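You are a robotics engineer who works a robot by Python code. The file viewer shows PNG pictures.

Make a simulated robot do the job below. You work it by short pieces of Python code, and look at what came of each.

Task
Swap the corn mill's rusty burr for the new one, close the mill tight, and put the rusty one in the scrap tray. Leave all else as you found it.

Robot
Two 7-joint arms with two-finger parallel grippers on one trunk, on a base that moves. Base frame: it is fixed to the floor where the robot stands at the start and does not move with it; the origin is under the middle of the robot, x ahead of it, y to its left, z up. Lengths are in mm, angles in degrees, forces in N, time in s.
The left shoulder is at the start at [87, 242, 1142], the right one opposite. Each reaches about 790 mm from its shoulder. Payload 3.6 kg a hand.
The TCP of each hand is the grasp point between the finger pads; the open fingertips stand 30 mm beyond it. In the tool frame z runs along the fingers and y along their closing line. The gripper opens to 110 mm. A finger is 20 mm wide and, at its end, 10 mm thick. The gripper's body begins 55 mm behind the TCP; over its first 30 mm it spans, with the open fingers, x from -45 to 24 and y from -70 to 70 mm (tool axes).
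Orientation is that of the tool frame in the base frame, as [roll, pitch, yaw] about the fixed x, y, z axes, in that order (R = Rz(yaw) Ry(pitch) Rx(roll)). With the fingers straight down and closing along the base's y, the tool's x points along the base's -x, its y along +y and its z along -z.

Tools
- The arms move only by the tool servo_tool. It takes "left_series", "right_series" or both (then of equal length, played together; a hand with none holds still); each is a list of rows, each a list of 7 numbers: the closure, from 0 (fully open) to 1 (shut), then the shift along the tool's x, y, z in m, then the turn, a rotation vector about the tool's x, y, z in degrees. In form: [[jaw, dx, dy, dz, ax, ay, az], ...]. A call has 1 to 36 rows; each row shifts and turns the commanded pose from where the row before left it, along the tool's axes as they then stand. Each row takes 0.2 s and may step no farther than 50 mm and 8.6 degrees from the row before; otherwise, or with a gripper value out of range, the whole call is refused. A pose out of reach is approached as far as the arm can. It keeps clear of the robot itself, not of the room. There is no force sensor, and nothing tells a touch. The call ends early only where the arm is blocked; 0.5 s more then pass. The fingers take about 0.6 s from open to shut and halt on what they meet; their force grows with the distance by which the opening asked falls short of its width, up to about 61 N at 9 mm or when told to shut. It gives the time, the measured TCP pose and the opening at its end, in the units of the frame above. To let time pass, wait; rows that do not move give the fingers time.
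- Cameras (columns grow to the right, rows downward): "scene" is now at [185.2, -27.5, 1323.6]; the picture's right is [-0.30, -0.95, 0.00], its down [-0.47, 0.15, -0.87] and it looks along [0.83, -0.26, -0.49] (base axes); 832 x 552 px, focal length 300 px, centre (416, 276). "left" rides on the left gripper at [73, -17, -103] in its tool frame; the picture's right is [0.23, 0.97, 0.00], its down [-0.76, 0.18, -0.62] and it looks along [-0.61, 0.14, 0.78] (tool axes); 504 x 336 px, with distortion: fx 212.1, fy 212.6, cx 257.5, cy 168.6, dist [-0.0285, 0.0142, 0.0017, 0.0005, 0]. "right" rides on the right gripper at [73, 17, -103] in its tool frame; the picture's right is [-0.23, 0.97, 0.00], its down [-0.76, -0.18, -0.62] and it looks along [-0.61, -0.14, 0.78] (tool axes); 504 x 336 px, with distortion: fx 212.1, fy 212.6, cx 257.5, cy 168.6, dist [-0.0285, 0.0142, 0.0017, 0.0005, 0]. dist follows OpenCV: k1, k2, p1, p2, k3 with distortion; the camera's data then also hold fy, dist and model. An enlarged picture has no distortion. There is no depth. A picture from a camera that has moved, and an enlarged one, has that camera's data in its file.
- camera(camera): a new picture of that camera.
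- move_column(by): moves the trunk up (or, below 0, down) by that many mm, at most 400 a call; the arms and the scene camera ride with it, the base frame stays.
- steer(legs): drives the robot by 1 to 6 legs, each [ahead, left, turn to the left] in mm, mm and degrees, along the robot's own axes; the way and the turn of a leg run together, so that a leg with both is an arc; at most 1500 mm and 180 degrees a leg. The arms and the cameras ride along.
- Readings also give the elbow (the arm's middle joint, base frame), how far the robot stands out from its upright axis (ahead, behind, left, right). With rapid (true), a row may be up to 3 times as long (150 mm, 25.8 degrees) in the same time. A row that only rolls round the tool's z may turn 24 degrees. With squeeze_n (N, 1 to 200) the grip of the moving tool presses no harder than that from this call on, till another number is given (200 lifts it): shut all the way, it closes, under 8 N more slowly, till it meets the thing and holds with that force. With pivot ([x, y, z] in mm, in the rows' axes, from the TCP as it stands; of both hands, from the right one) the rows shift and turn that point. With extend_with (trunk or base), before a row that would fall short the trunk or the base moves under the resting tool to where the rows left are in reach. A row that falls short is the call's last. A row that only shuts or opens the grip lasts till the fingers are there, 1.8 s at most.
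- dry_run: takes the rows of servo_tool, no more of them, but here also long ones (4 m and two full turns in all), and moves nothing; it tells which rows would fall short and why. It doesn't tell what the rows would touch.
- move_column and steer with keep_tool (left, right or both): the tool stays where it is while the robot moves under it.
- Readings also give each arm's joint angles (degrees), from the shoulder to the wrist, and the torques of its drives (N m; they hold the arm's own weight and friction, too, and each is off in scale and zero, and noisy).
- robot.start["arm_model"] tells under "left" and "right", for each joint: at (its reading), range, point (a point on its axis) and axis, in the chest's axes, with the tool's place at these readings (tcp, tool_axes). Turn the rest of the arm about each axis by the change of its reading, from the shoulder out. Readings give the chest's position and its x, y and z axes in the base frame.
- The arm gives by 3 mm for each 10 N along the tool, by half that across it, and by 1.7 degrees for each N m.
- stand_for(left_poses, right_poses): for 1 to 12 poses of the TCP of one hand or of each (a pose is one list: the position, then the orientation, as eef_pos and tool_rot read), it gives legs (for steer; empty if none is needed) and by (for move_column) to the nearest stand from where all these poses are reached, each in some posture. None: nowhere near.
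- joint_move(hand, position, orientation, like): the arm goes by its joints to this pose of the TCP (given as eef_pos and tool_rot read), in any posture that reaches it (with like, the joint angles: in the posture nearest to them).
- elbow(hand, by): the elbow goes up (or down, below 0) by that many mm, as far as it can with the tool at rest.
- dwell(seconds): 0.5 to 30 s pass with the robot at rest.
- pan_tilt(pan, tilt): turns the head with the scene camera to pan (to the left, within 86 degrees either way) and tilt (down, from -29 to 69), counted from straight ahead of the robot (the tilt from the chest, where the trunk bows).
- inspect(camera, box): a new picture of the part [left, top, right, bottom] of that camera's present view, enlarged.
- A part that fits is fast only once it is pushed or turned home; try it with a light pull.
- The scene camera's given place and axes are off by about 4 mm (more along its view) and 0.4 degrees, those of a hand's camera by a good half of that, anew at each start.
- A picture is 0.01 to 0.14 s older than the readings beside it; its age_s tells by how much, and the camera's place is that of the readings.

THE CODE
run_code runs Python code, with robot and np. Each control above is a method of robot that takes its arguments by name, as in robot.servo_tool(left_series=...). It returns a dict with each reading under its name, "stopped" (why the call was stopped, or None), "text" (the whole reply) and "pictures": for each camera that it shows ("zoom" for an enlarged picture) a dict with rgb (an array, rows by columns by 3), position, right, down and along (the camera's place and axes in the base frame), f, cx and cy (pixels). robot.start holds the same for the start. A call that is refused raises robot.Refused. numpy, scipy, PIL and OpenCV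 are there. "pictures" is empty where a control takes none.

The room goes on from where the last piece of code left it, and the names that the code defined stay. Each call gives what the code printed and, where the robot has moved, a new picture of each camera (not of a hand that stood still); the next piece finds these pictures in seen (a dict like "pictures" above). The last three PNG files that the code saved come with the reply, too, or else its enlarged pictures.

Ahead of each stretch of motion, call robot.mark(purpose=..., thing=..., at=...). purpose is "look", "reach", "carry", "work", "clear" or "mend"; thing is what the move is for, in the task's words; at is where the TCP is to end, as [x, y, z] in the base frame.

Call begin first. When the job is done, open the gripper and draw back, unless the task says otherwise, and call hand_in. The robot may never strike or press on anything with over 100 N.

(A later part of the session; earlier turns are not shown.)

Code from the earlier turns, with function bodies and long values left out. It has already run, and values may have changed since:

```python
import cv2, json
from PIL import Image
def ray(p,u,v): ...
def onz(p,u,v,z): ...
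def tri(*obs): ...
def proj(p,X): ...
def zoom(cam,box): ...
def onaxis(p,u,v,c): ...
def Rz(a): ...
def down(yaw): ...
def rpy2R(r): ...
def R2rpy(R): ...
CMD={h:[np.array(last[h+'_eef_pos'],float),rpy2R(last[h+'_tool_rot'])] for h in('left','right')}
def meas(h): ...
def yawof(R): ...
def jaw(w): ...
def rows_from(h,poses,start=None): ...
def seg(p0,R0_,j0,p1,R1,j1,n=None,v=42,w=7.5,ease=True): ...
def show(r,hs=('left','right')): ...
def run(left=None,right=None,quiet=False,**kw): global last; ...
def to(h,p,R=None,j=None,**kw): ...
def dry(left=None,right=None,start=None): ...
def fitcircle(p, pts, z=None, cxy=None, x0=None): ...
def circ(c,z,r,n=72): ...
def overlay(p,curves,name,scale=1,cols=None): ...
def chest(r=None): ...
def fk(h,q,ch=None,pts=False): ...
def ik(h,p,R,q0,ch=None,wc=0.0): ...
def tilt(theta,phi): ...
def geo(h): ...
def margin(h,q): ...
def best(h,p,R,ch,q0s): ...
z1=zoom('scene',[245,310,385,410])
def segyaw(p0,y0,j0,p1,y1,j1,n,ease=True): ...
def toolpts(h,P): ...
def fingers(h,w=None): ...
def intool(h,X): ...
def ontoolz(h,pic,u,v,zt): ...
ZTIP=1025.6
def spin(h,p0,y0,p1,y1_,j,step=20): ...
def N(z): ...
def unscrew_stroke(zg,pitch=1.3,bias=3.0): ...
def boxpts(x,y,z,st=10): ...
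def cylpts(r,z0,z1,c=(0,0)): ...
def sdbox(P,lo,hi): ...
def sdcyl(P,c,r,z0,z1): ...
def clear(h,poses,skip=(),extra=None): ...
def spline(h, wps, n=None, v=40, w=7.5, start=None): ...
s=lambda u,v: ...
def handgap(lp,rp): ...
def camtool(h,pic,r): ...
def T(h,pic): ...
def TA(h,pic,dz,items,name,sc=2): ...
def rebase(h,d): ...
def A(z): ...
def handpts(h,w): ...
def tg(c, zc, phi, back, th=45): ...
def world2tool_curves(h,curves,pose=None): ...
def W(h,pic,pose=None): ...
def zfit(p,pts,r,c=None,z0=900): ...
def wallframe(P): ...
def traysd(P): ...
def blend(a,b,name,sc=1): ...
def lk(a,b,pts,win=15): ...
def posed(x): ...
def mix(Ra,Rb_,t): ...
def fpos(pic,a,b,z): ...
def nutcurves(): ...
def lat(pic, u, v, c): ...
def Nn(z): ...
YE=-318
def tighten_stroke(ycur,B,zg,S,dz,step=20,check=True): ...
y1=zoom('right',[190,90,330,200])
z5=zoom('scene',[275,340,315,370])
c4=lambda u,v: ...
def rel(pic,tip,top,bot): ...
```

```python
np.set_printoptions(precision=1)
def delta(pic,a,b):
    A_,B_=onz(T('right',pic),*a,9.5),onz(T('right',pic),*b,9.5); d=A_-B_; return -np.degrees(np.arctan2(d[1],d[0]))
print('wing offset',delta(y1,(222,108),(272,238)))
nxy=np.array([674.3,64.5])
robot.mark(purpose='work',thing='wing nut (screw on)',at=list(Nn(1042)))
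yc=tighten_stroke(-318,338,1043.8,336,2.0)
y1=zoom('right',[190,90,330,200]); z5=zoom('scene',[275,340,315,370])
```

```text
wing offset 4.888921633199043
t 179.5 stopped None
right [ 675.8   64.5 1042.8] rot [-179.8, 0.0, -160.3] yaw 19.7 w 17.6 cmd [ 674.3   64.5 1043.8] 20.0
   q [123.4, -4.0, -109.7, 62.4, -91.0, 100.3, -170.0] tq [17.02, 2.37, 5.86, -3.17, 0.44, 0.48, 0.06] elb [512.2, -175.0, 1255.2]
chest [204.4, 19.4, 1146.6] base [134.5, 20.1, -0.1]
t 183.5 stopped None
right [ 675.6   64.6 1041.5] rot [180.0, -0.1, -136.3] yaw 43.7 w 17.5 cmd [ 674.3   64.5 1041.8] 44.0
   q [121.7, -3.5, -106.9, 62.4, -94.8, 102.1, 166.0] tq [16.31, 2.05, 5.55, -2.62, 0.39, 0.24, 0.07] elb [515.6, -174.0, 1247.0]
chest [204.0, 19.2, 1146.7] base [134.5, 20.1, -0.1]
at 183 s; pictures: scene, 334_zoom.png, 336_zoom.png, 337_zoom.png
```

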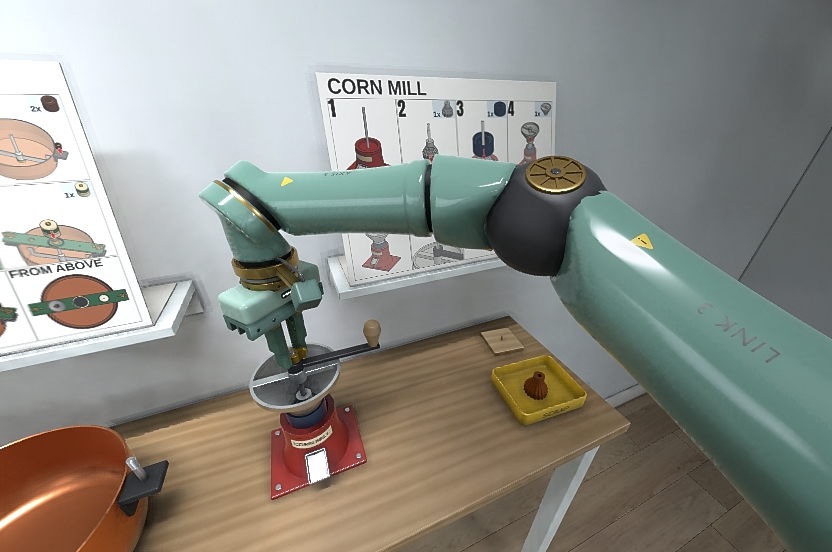

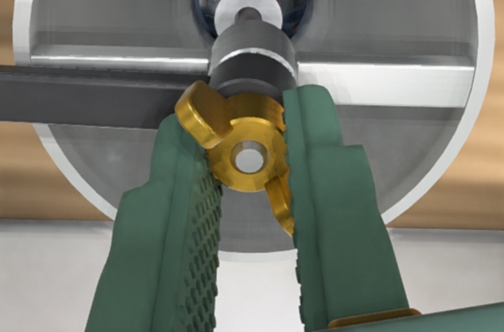

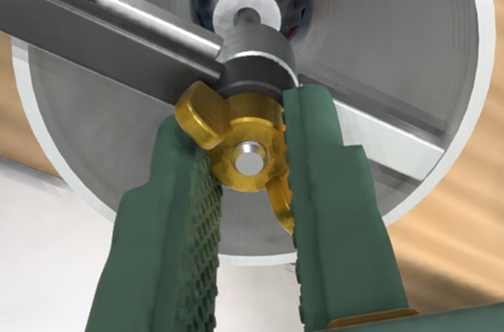

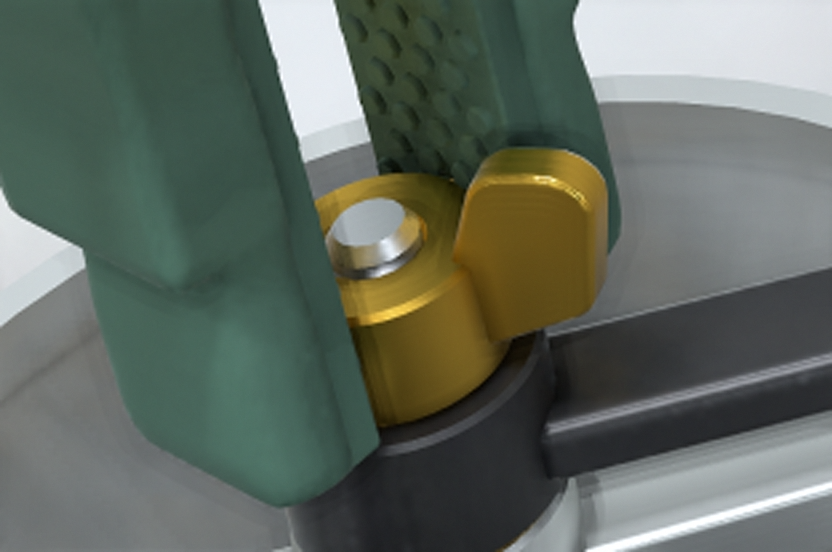

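```python
print('now',rel(z5,(367,221),[(352,328),(388,322),(440,296),(405,173),(355,182)],[(382,427),(425,419),(470,392),(500,360)]))
zg=1042.8; ycur=-316; yb=ycur+207
robot.mark(purpose='work',thing='wing nut (tighten)',at=list(Nn(1042)))
p=[(Nn(zg),down(ycur),1.0),(Nn(zg),down(ycur),jaw(56))]+spin('right',Nn(zg),ycur,Nn(zg),yb,jaw(56),step=23)+[(Nn(zg),down(yb),1.0)]
r=run(right=p); G0=zoom('right',[190,90,330,200])
r=run(right=spin('right',Nn(zg),yb,Nn(zg-0.8),yb-70,1,step=12)); ycur=yb-70
y1=zoom('right',[190,90,330,200]); z5=zoom('scene',[275,340,315,370])
```

```text
now (np.float64(-3.3969226864616076), np.float64(-15.510961757463178))
t 186.9 stopped None
right [ 674.1   64.8 1042.3] rot [179.9, 0.2, 71.2] yaw -108.8 w 16.7 cmd [ 674.3   64.5 1042.8] -109.0
   q [123.1, -3.8, -109.0, 62.8, -91.8, 100.4, -41.1] tq [18.05, 3.47, 5.12, -3.42, -0.09, 0.26, 0.13] elb [512.1, -171.8, 1255.3]
chest [204.1, 19.6, 1146.7] base [134.5, 20.1, -0.1]
t 188.5 stopped None
right [ 676.5   64.6 1043.4] rot [179.9, 0.0, 1.0] yaw -179.0 w 16.7 cmd [ 674.3   64.5 1042. ] -179.0
   q [122.8, -3.7, -108.6, 62.5, -92.4, 100.9, 28.6] tq [16.41, 1.76, 6.46, -2.12, 0.72, 0.35, 0.12] elb [514.3, -174.5, 1250.9]
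chest [204.3, 19.0, 1146.7] base [134.5, 20.0, -0.1]
at 189 s; pictures: scene, right, 340_zoom.png, 342_zoom.png, 343_zoom.png
```

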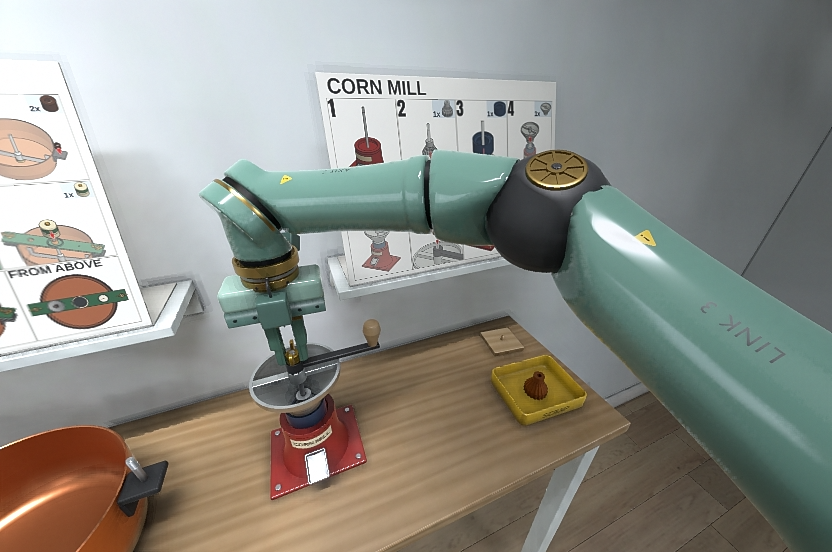

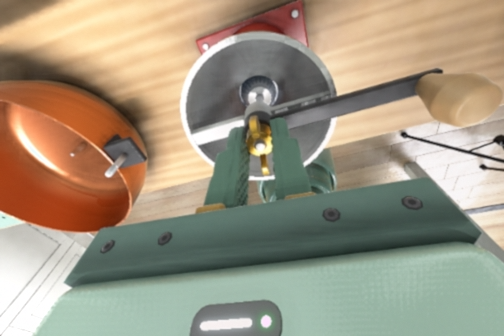

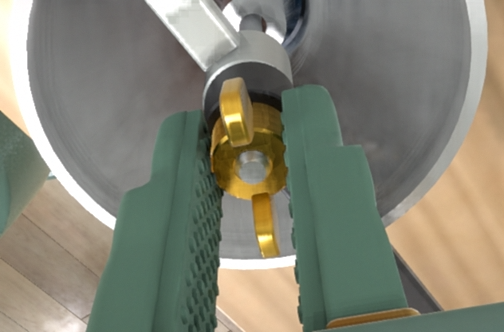

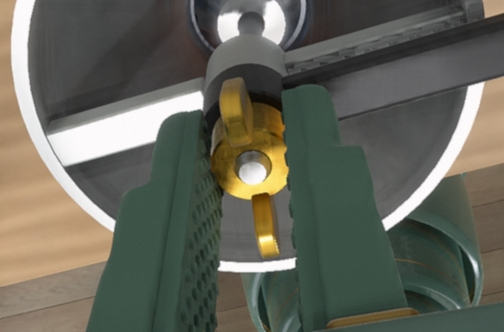

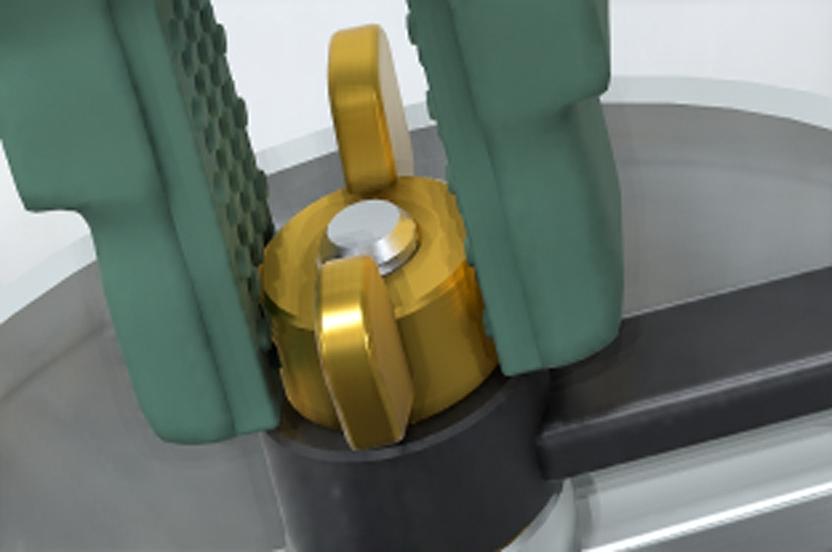

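```python
zq=zg-0.8
for k in range(5):
    r=run(right=spin('right',Nn(zq),ycur,Nn(zq-0.07),ycur-20,1,step=10),quiet=True); ycur-=20; zq-=0.07
    tq=r['right_joint torques'][6]; print(ycur,'yaw %.1f'%yawof(meas('right')[1]),'tq7',tq,'w',r['right_gripper_width'],r['right_eef_pos'],r['stopped'])
    if abs(tq)>0.3 or r['stopped']: break
y1=zoom('right',[190,90,330,200]); z5=zoom('scene',[275,340,315,370])
```

```text
-199 yaw 160.6 tq7 0.11 w 16.7 [676.0, 63.4, 1041.1] None
-219 yaw 140.7 tq7 0.1 w 16.7 [675.8, 63.0, 1041.0] None
-239 yaw 120.8 tq7 0.09 w 16.7 [676.4, 63.1, 1040.1] None
-259 yaw 101.0 tq7 0.17 w 16.7 [675.9, 63.0, 1040.1] None
-279 yaw 81.4 tq7 0.44 w 16.7 [674.6, 62.3, 1041.8] None
at 192 s; pictures: scene, right, 350_zoom.png, 351_zoom.png
```

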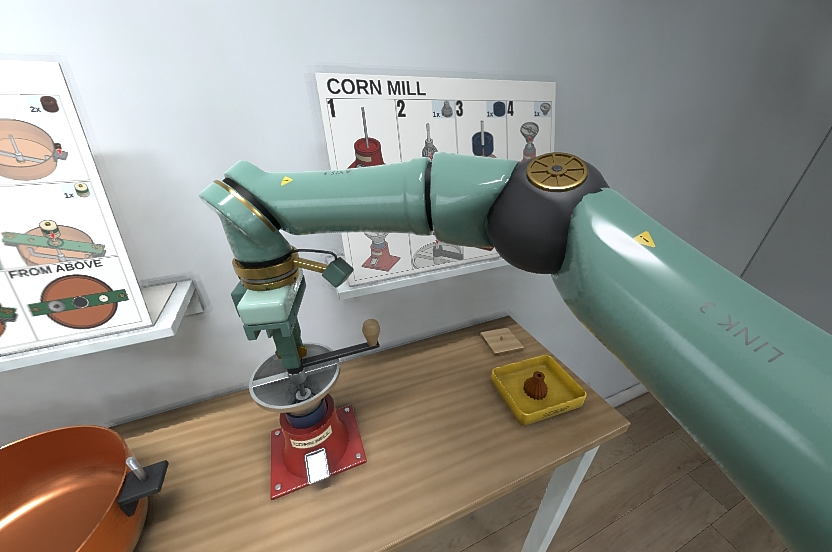

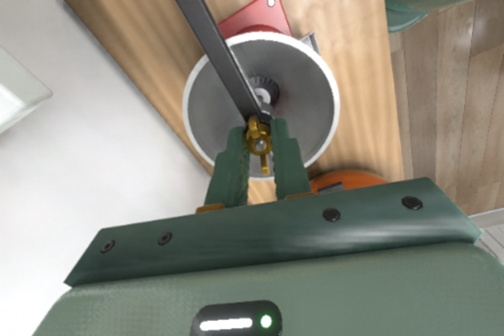

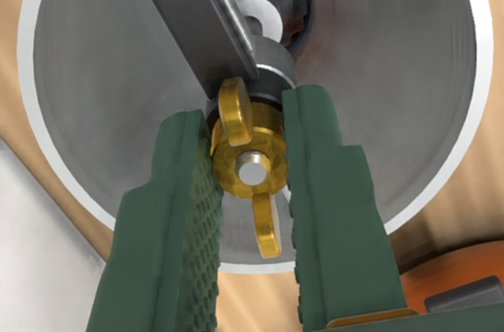

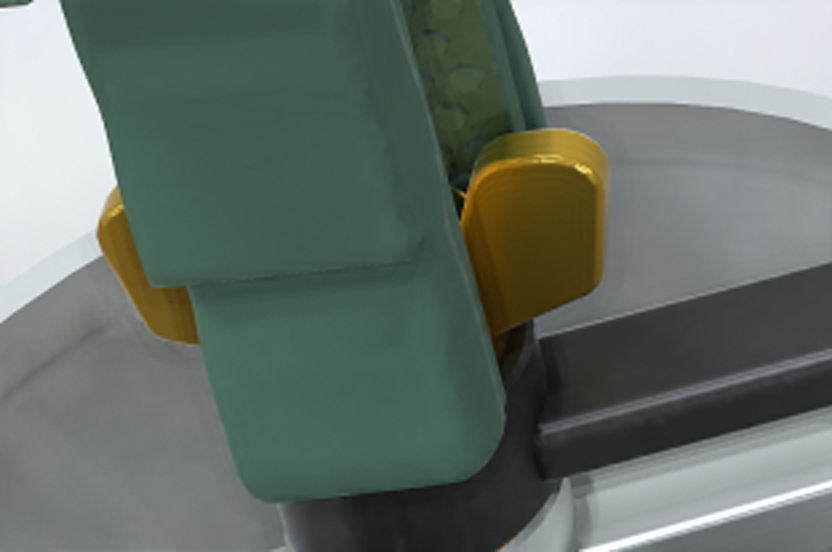

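```python
ref_=y1
for k in range(4):
    r=run(right=[(Nn(zq),down(ycur-6),1.0)],quiet=True); ycur-=6
    y1=zoom('right',[190,90,330,200])
    fl=lk(ref_,y1,[(266,250),(232,88)],21)-np.array([(266,250),(232,88)])
    tq=r['right_joint torques'][6]; print(ycur,'yaw %.1f'%yawof(meas('right')[1]),'tq7',tq,'w',r['right_gripper_width'],'wing shift px',fl.ravel(),r['stopped'])
    if abs(tq)>0.9 or r['stopped'] or fl[0,0]>6: break
z5=zoom('scene',[275,340,315,370])
```

```text
-285 yaw 75.5 tq7 0.48 w 16.7 wing shift px [ 0.8 -0.6 -2.1 -1.3] None
-291 yaw 69.8 tq7 0.57 w 16.7 wing shift px [ 2.2 -1.6 -5.  -2.2] None
-297 yaw 63.8 tq7 0.6 w 17.1 wing shift px [ 4.5 -3.1 -8.6 -5.4] None
-303 yaw 57.7 tq7 0.53 w 17.4 wing shift px [ 10.7  -7.9 -20.1  -4.2] None
at 195 s; pictures: scene, right, 358_zoom.png, 360_zoom.png, 361_zoom.png
```

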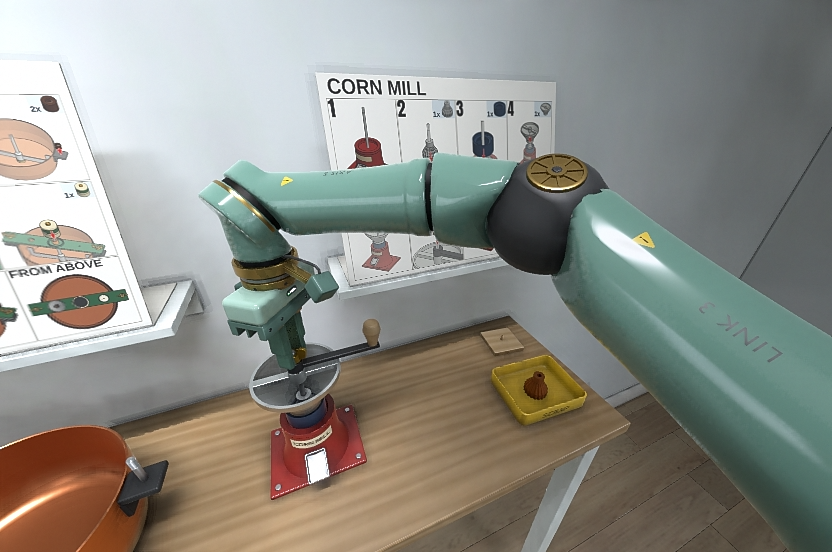

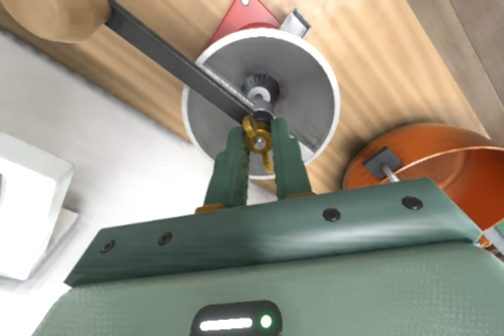

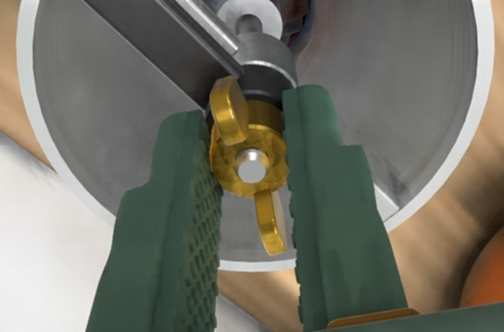

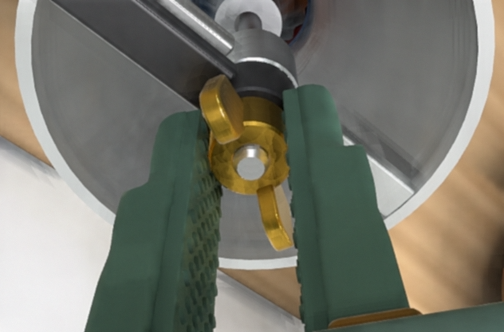

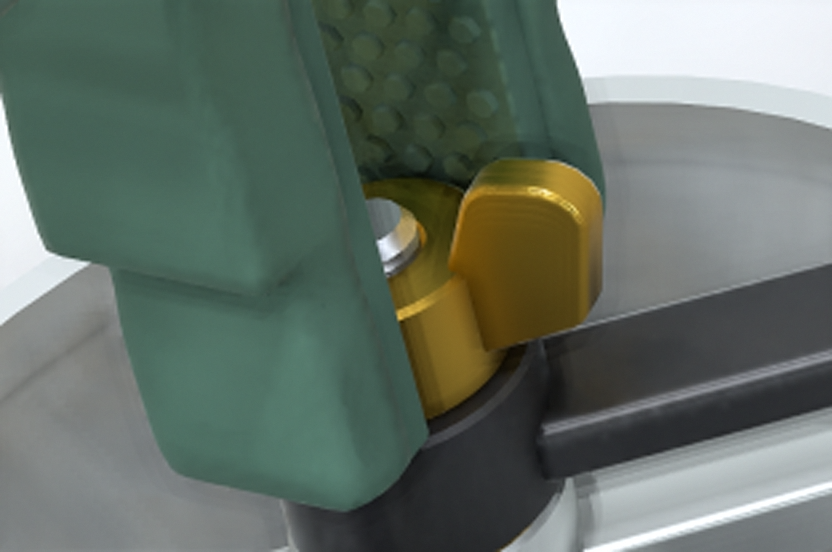

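```python
a0=z5
robot.mark(purpose='work',thing='wing nut (light pull)',at=list(Nn(zq+4)))
r=run(right=to('right',Nn(zq+4.5),n=2))
z5=zoom('scene',[275,340,315,370]); blend(a0,z5,'o1.png')
```

```text
t 195.1 stopped None
right [ 674.4   64.7 1042. ] rot [180.0, -0.2, -122.5] yaw 57.5 w 17.4 cmd [ 674.3   64.5 1046.2] 57.0
   q [122.1, -3.3, -107.2, 63.1, -94.3, 101.8, 152.6] tq [21.37, 4.06, 9.1, -4.55, 0.48, -0.29, 0.38] elb [515.8, -174.9, 1246.9]
chest [203.7, 21.1, 1146.0] base [134.5, 20.1, -0.1]
at 195 s; pictures: scene, o1.png
```

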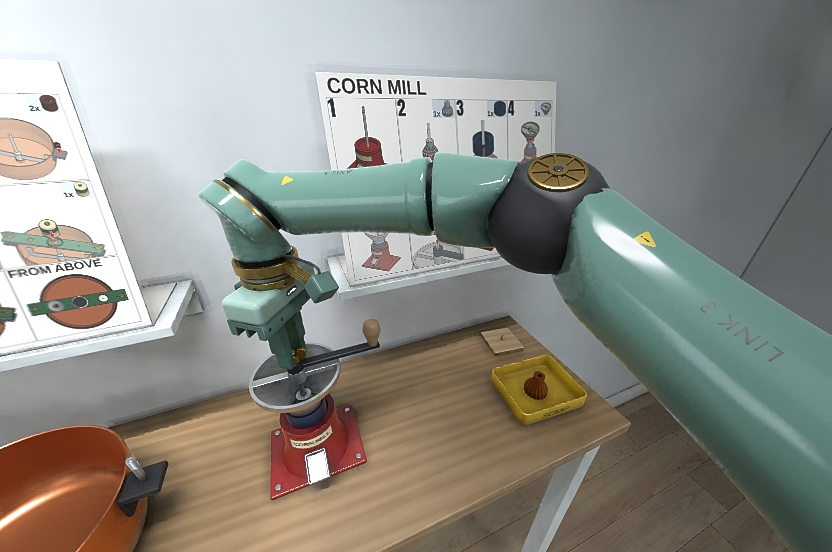

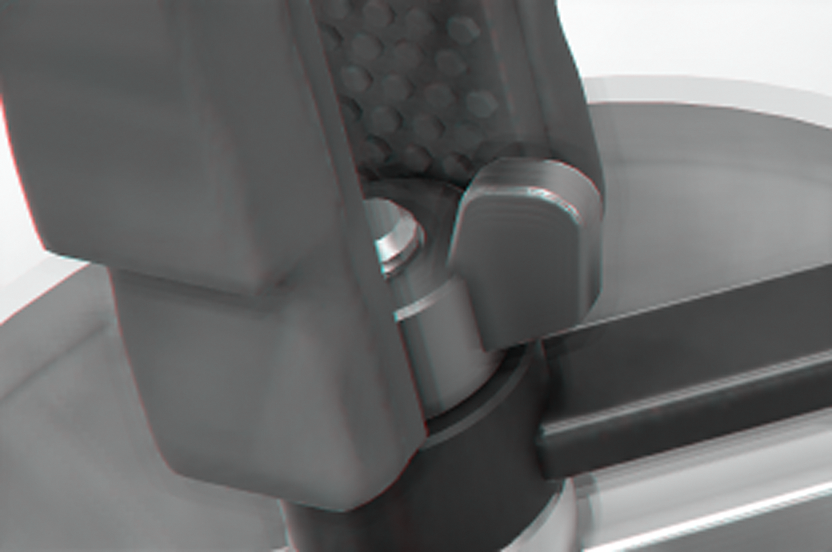

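```python
p0,R0r=CMD['right']
rp=[(p0+[0,0,-3.5],R0r,1.0),(p0+[0,0,-3.5],R0r,jaw(58))]
rp+=spline('right',[(p0+[0,0,45],R0r,jaw(62)),([600,-20,1115],down(-290),jaw(90)),([500,-150,1120],down(-262),0.0)],start=rp[-1])
clear('right',rp[3:])
d=robot.dry_run(right_series=rows_from('right',rp)); print(d['text'],len(rp))
if 'every row' in d['text']:
    robot.mark(purpose='clear',thing='wing nut',at=[500,-150,1120])
    r=run(right=rp)
    f1=zoom('scene',[245,310,385,410]); f2=zoom('scene',[245,385,395,505]); f3=zoom('scene',[470,305,600,435])
```

```text
right clearance<35: {'Fknob': (31.2, 2)}
every row is in reach 12
t 198.2 stopped None
right [ 500.2 -148.4 1121.1] rot [-179.8, 0.1, -82.2] yaw 97.8 w 109.9 cmd [ 500. -150. 1120.] 98.0
   q [141.9, 45.2, -101.2, 124.5, -91.2, 108.7, 123.6] tq [11.52, -1.89, 5.78, -3.64, 0.01, 0.0, -0.02] elb [405.1, -427.4, 1293.6]
chest [203.0, 19.6, 1146.9] base [134.5, 20.1, -0.1]
at 198 s; pictures: scene, right, 368_zoom.png, 369_zoom.png, 370_zoom.png
```

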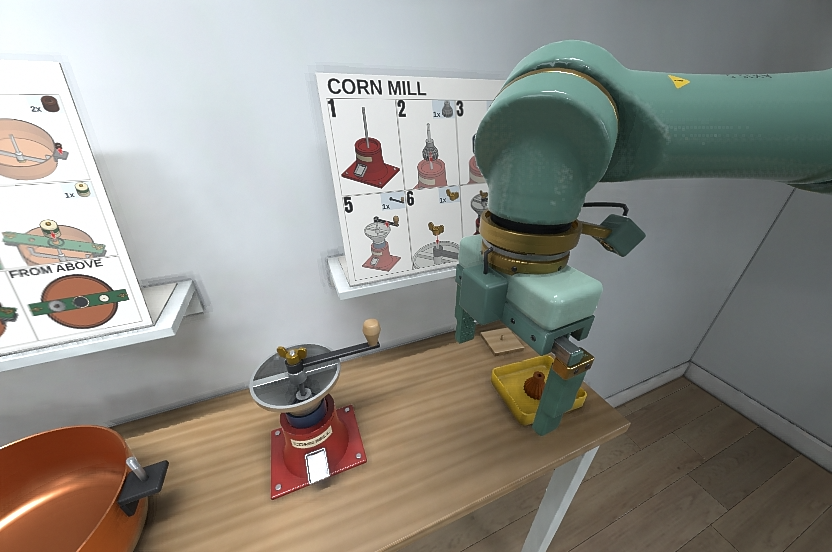

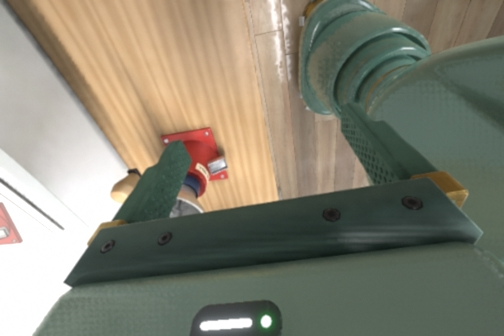

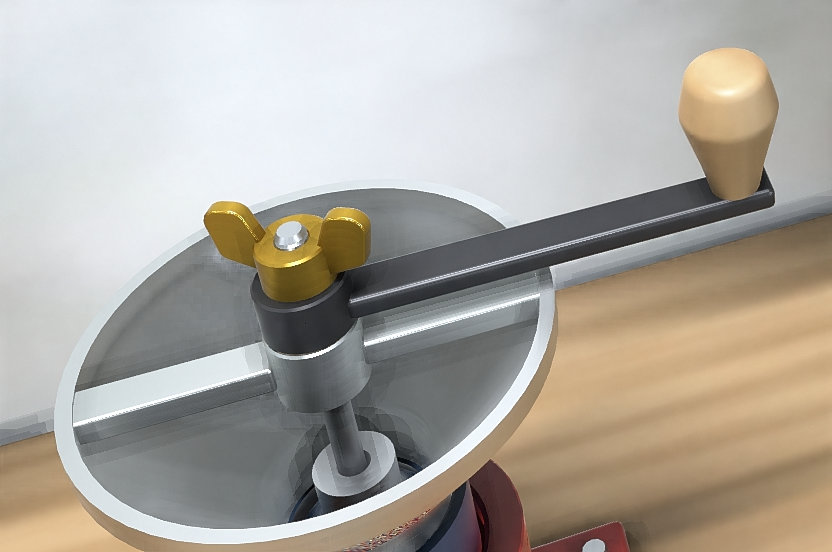

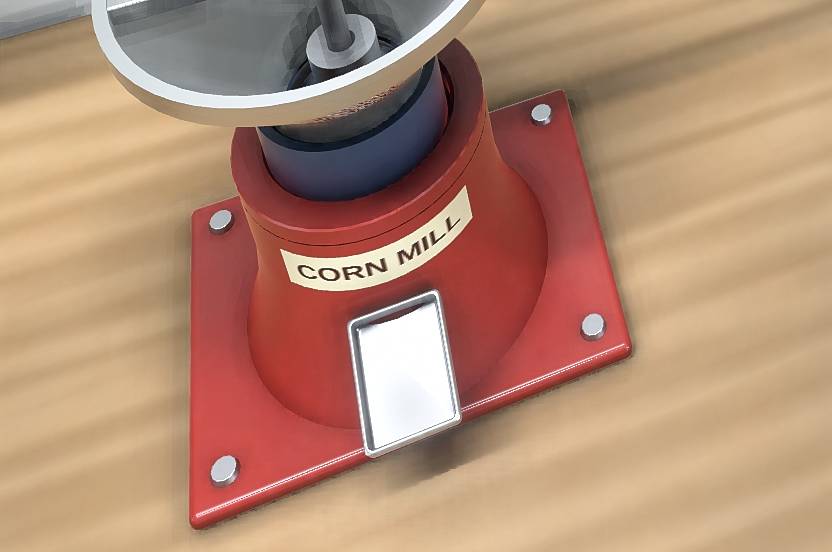

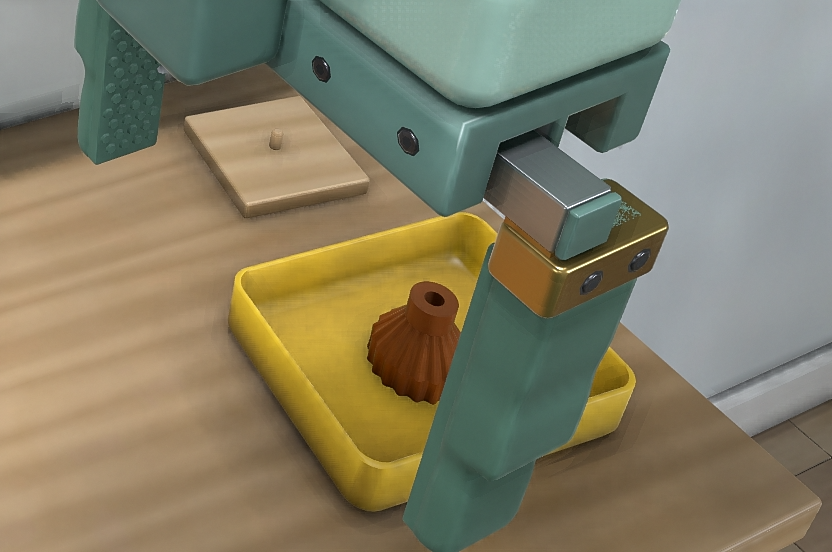

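Request:
hand_in()

```text
Handed in.
```

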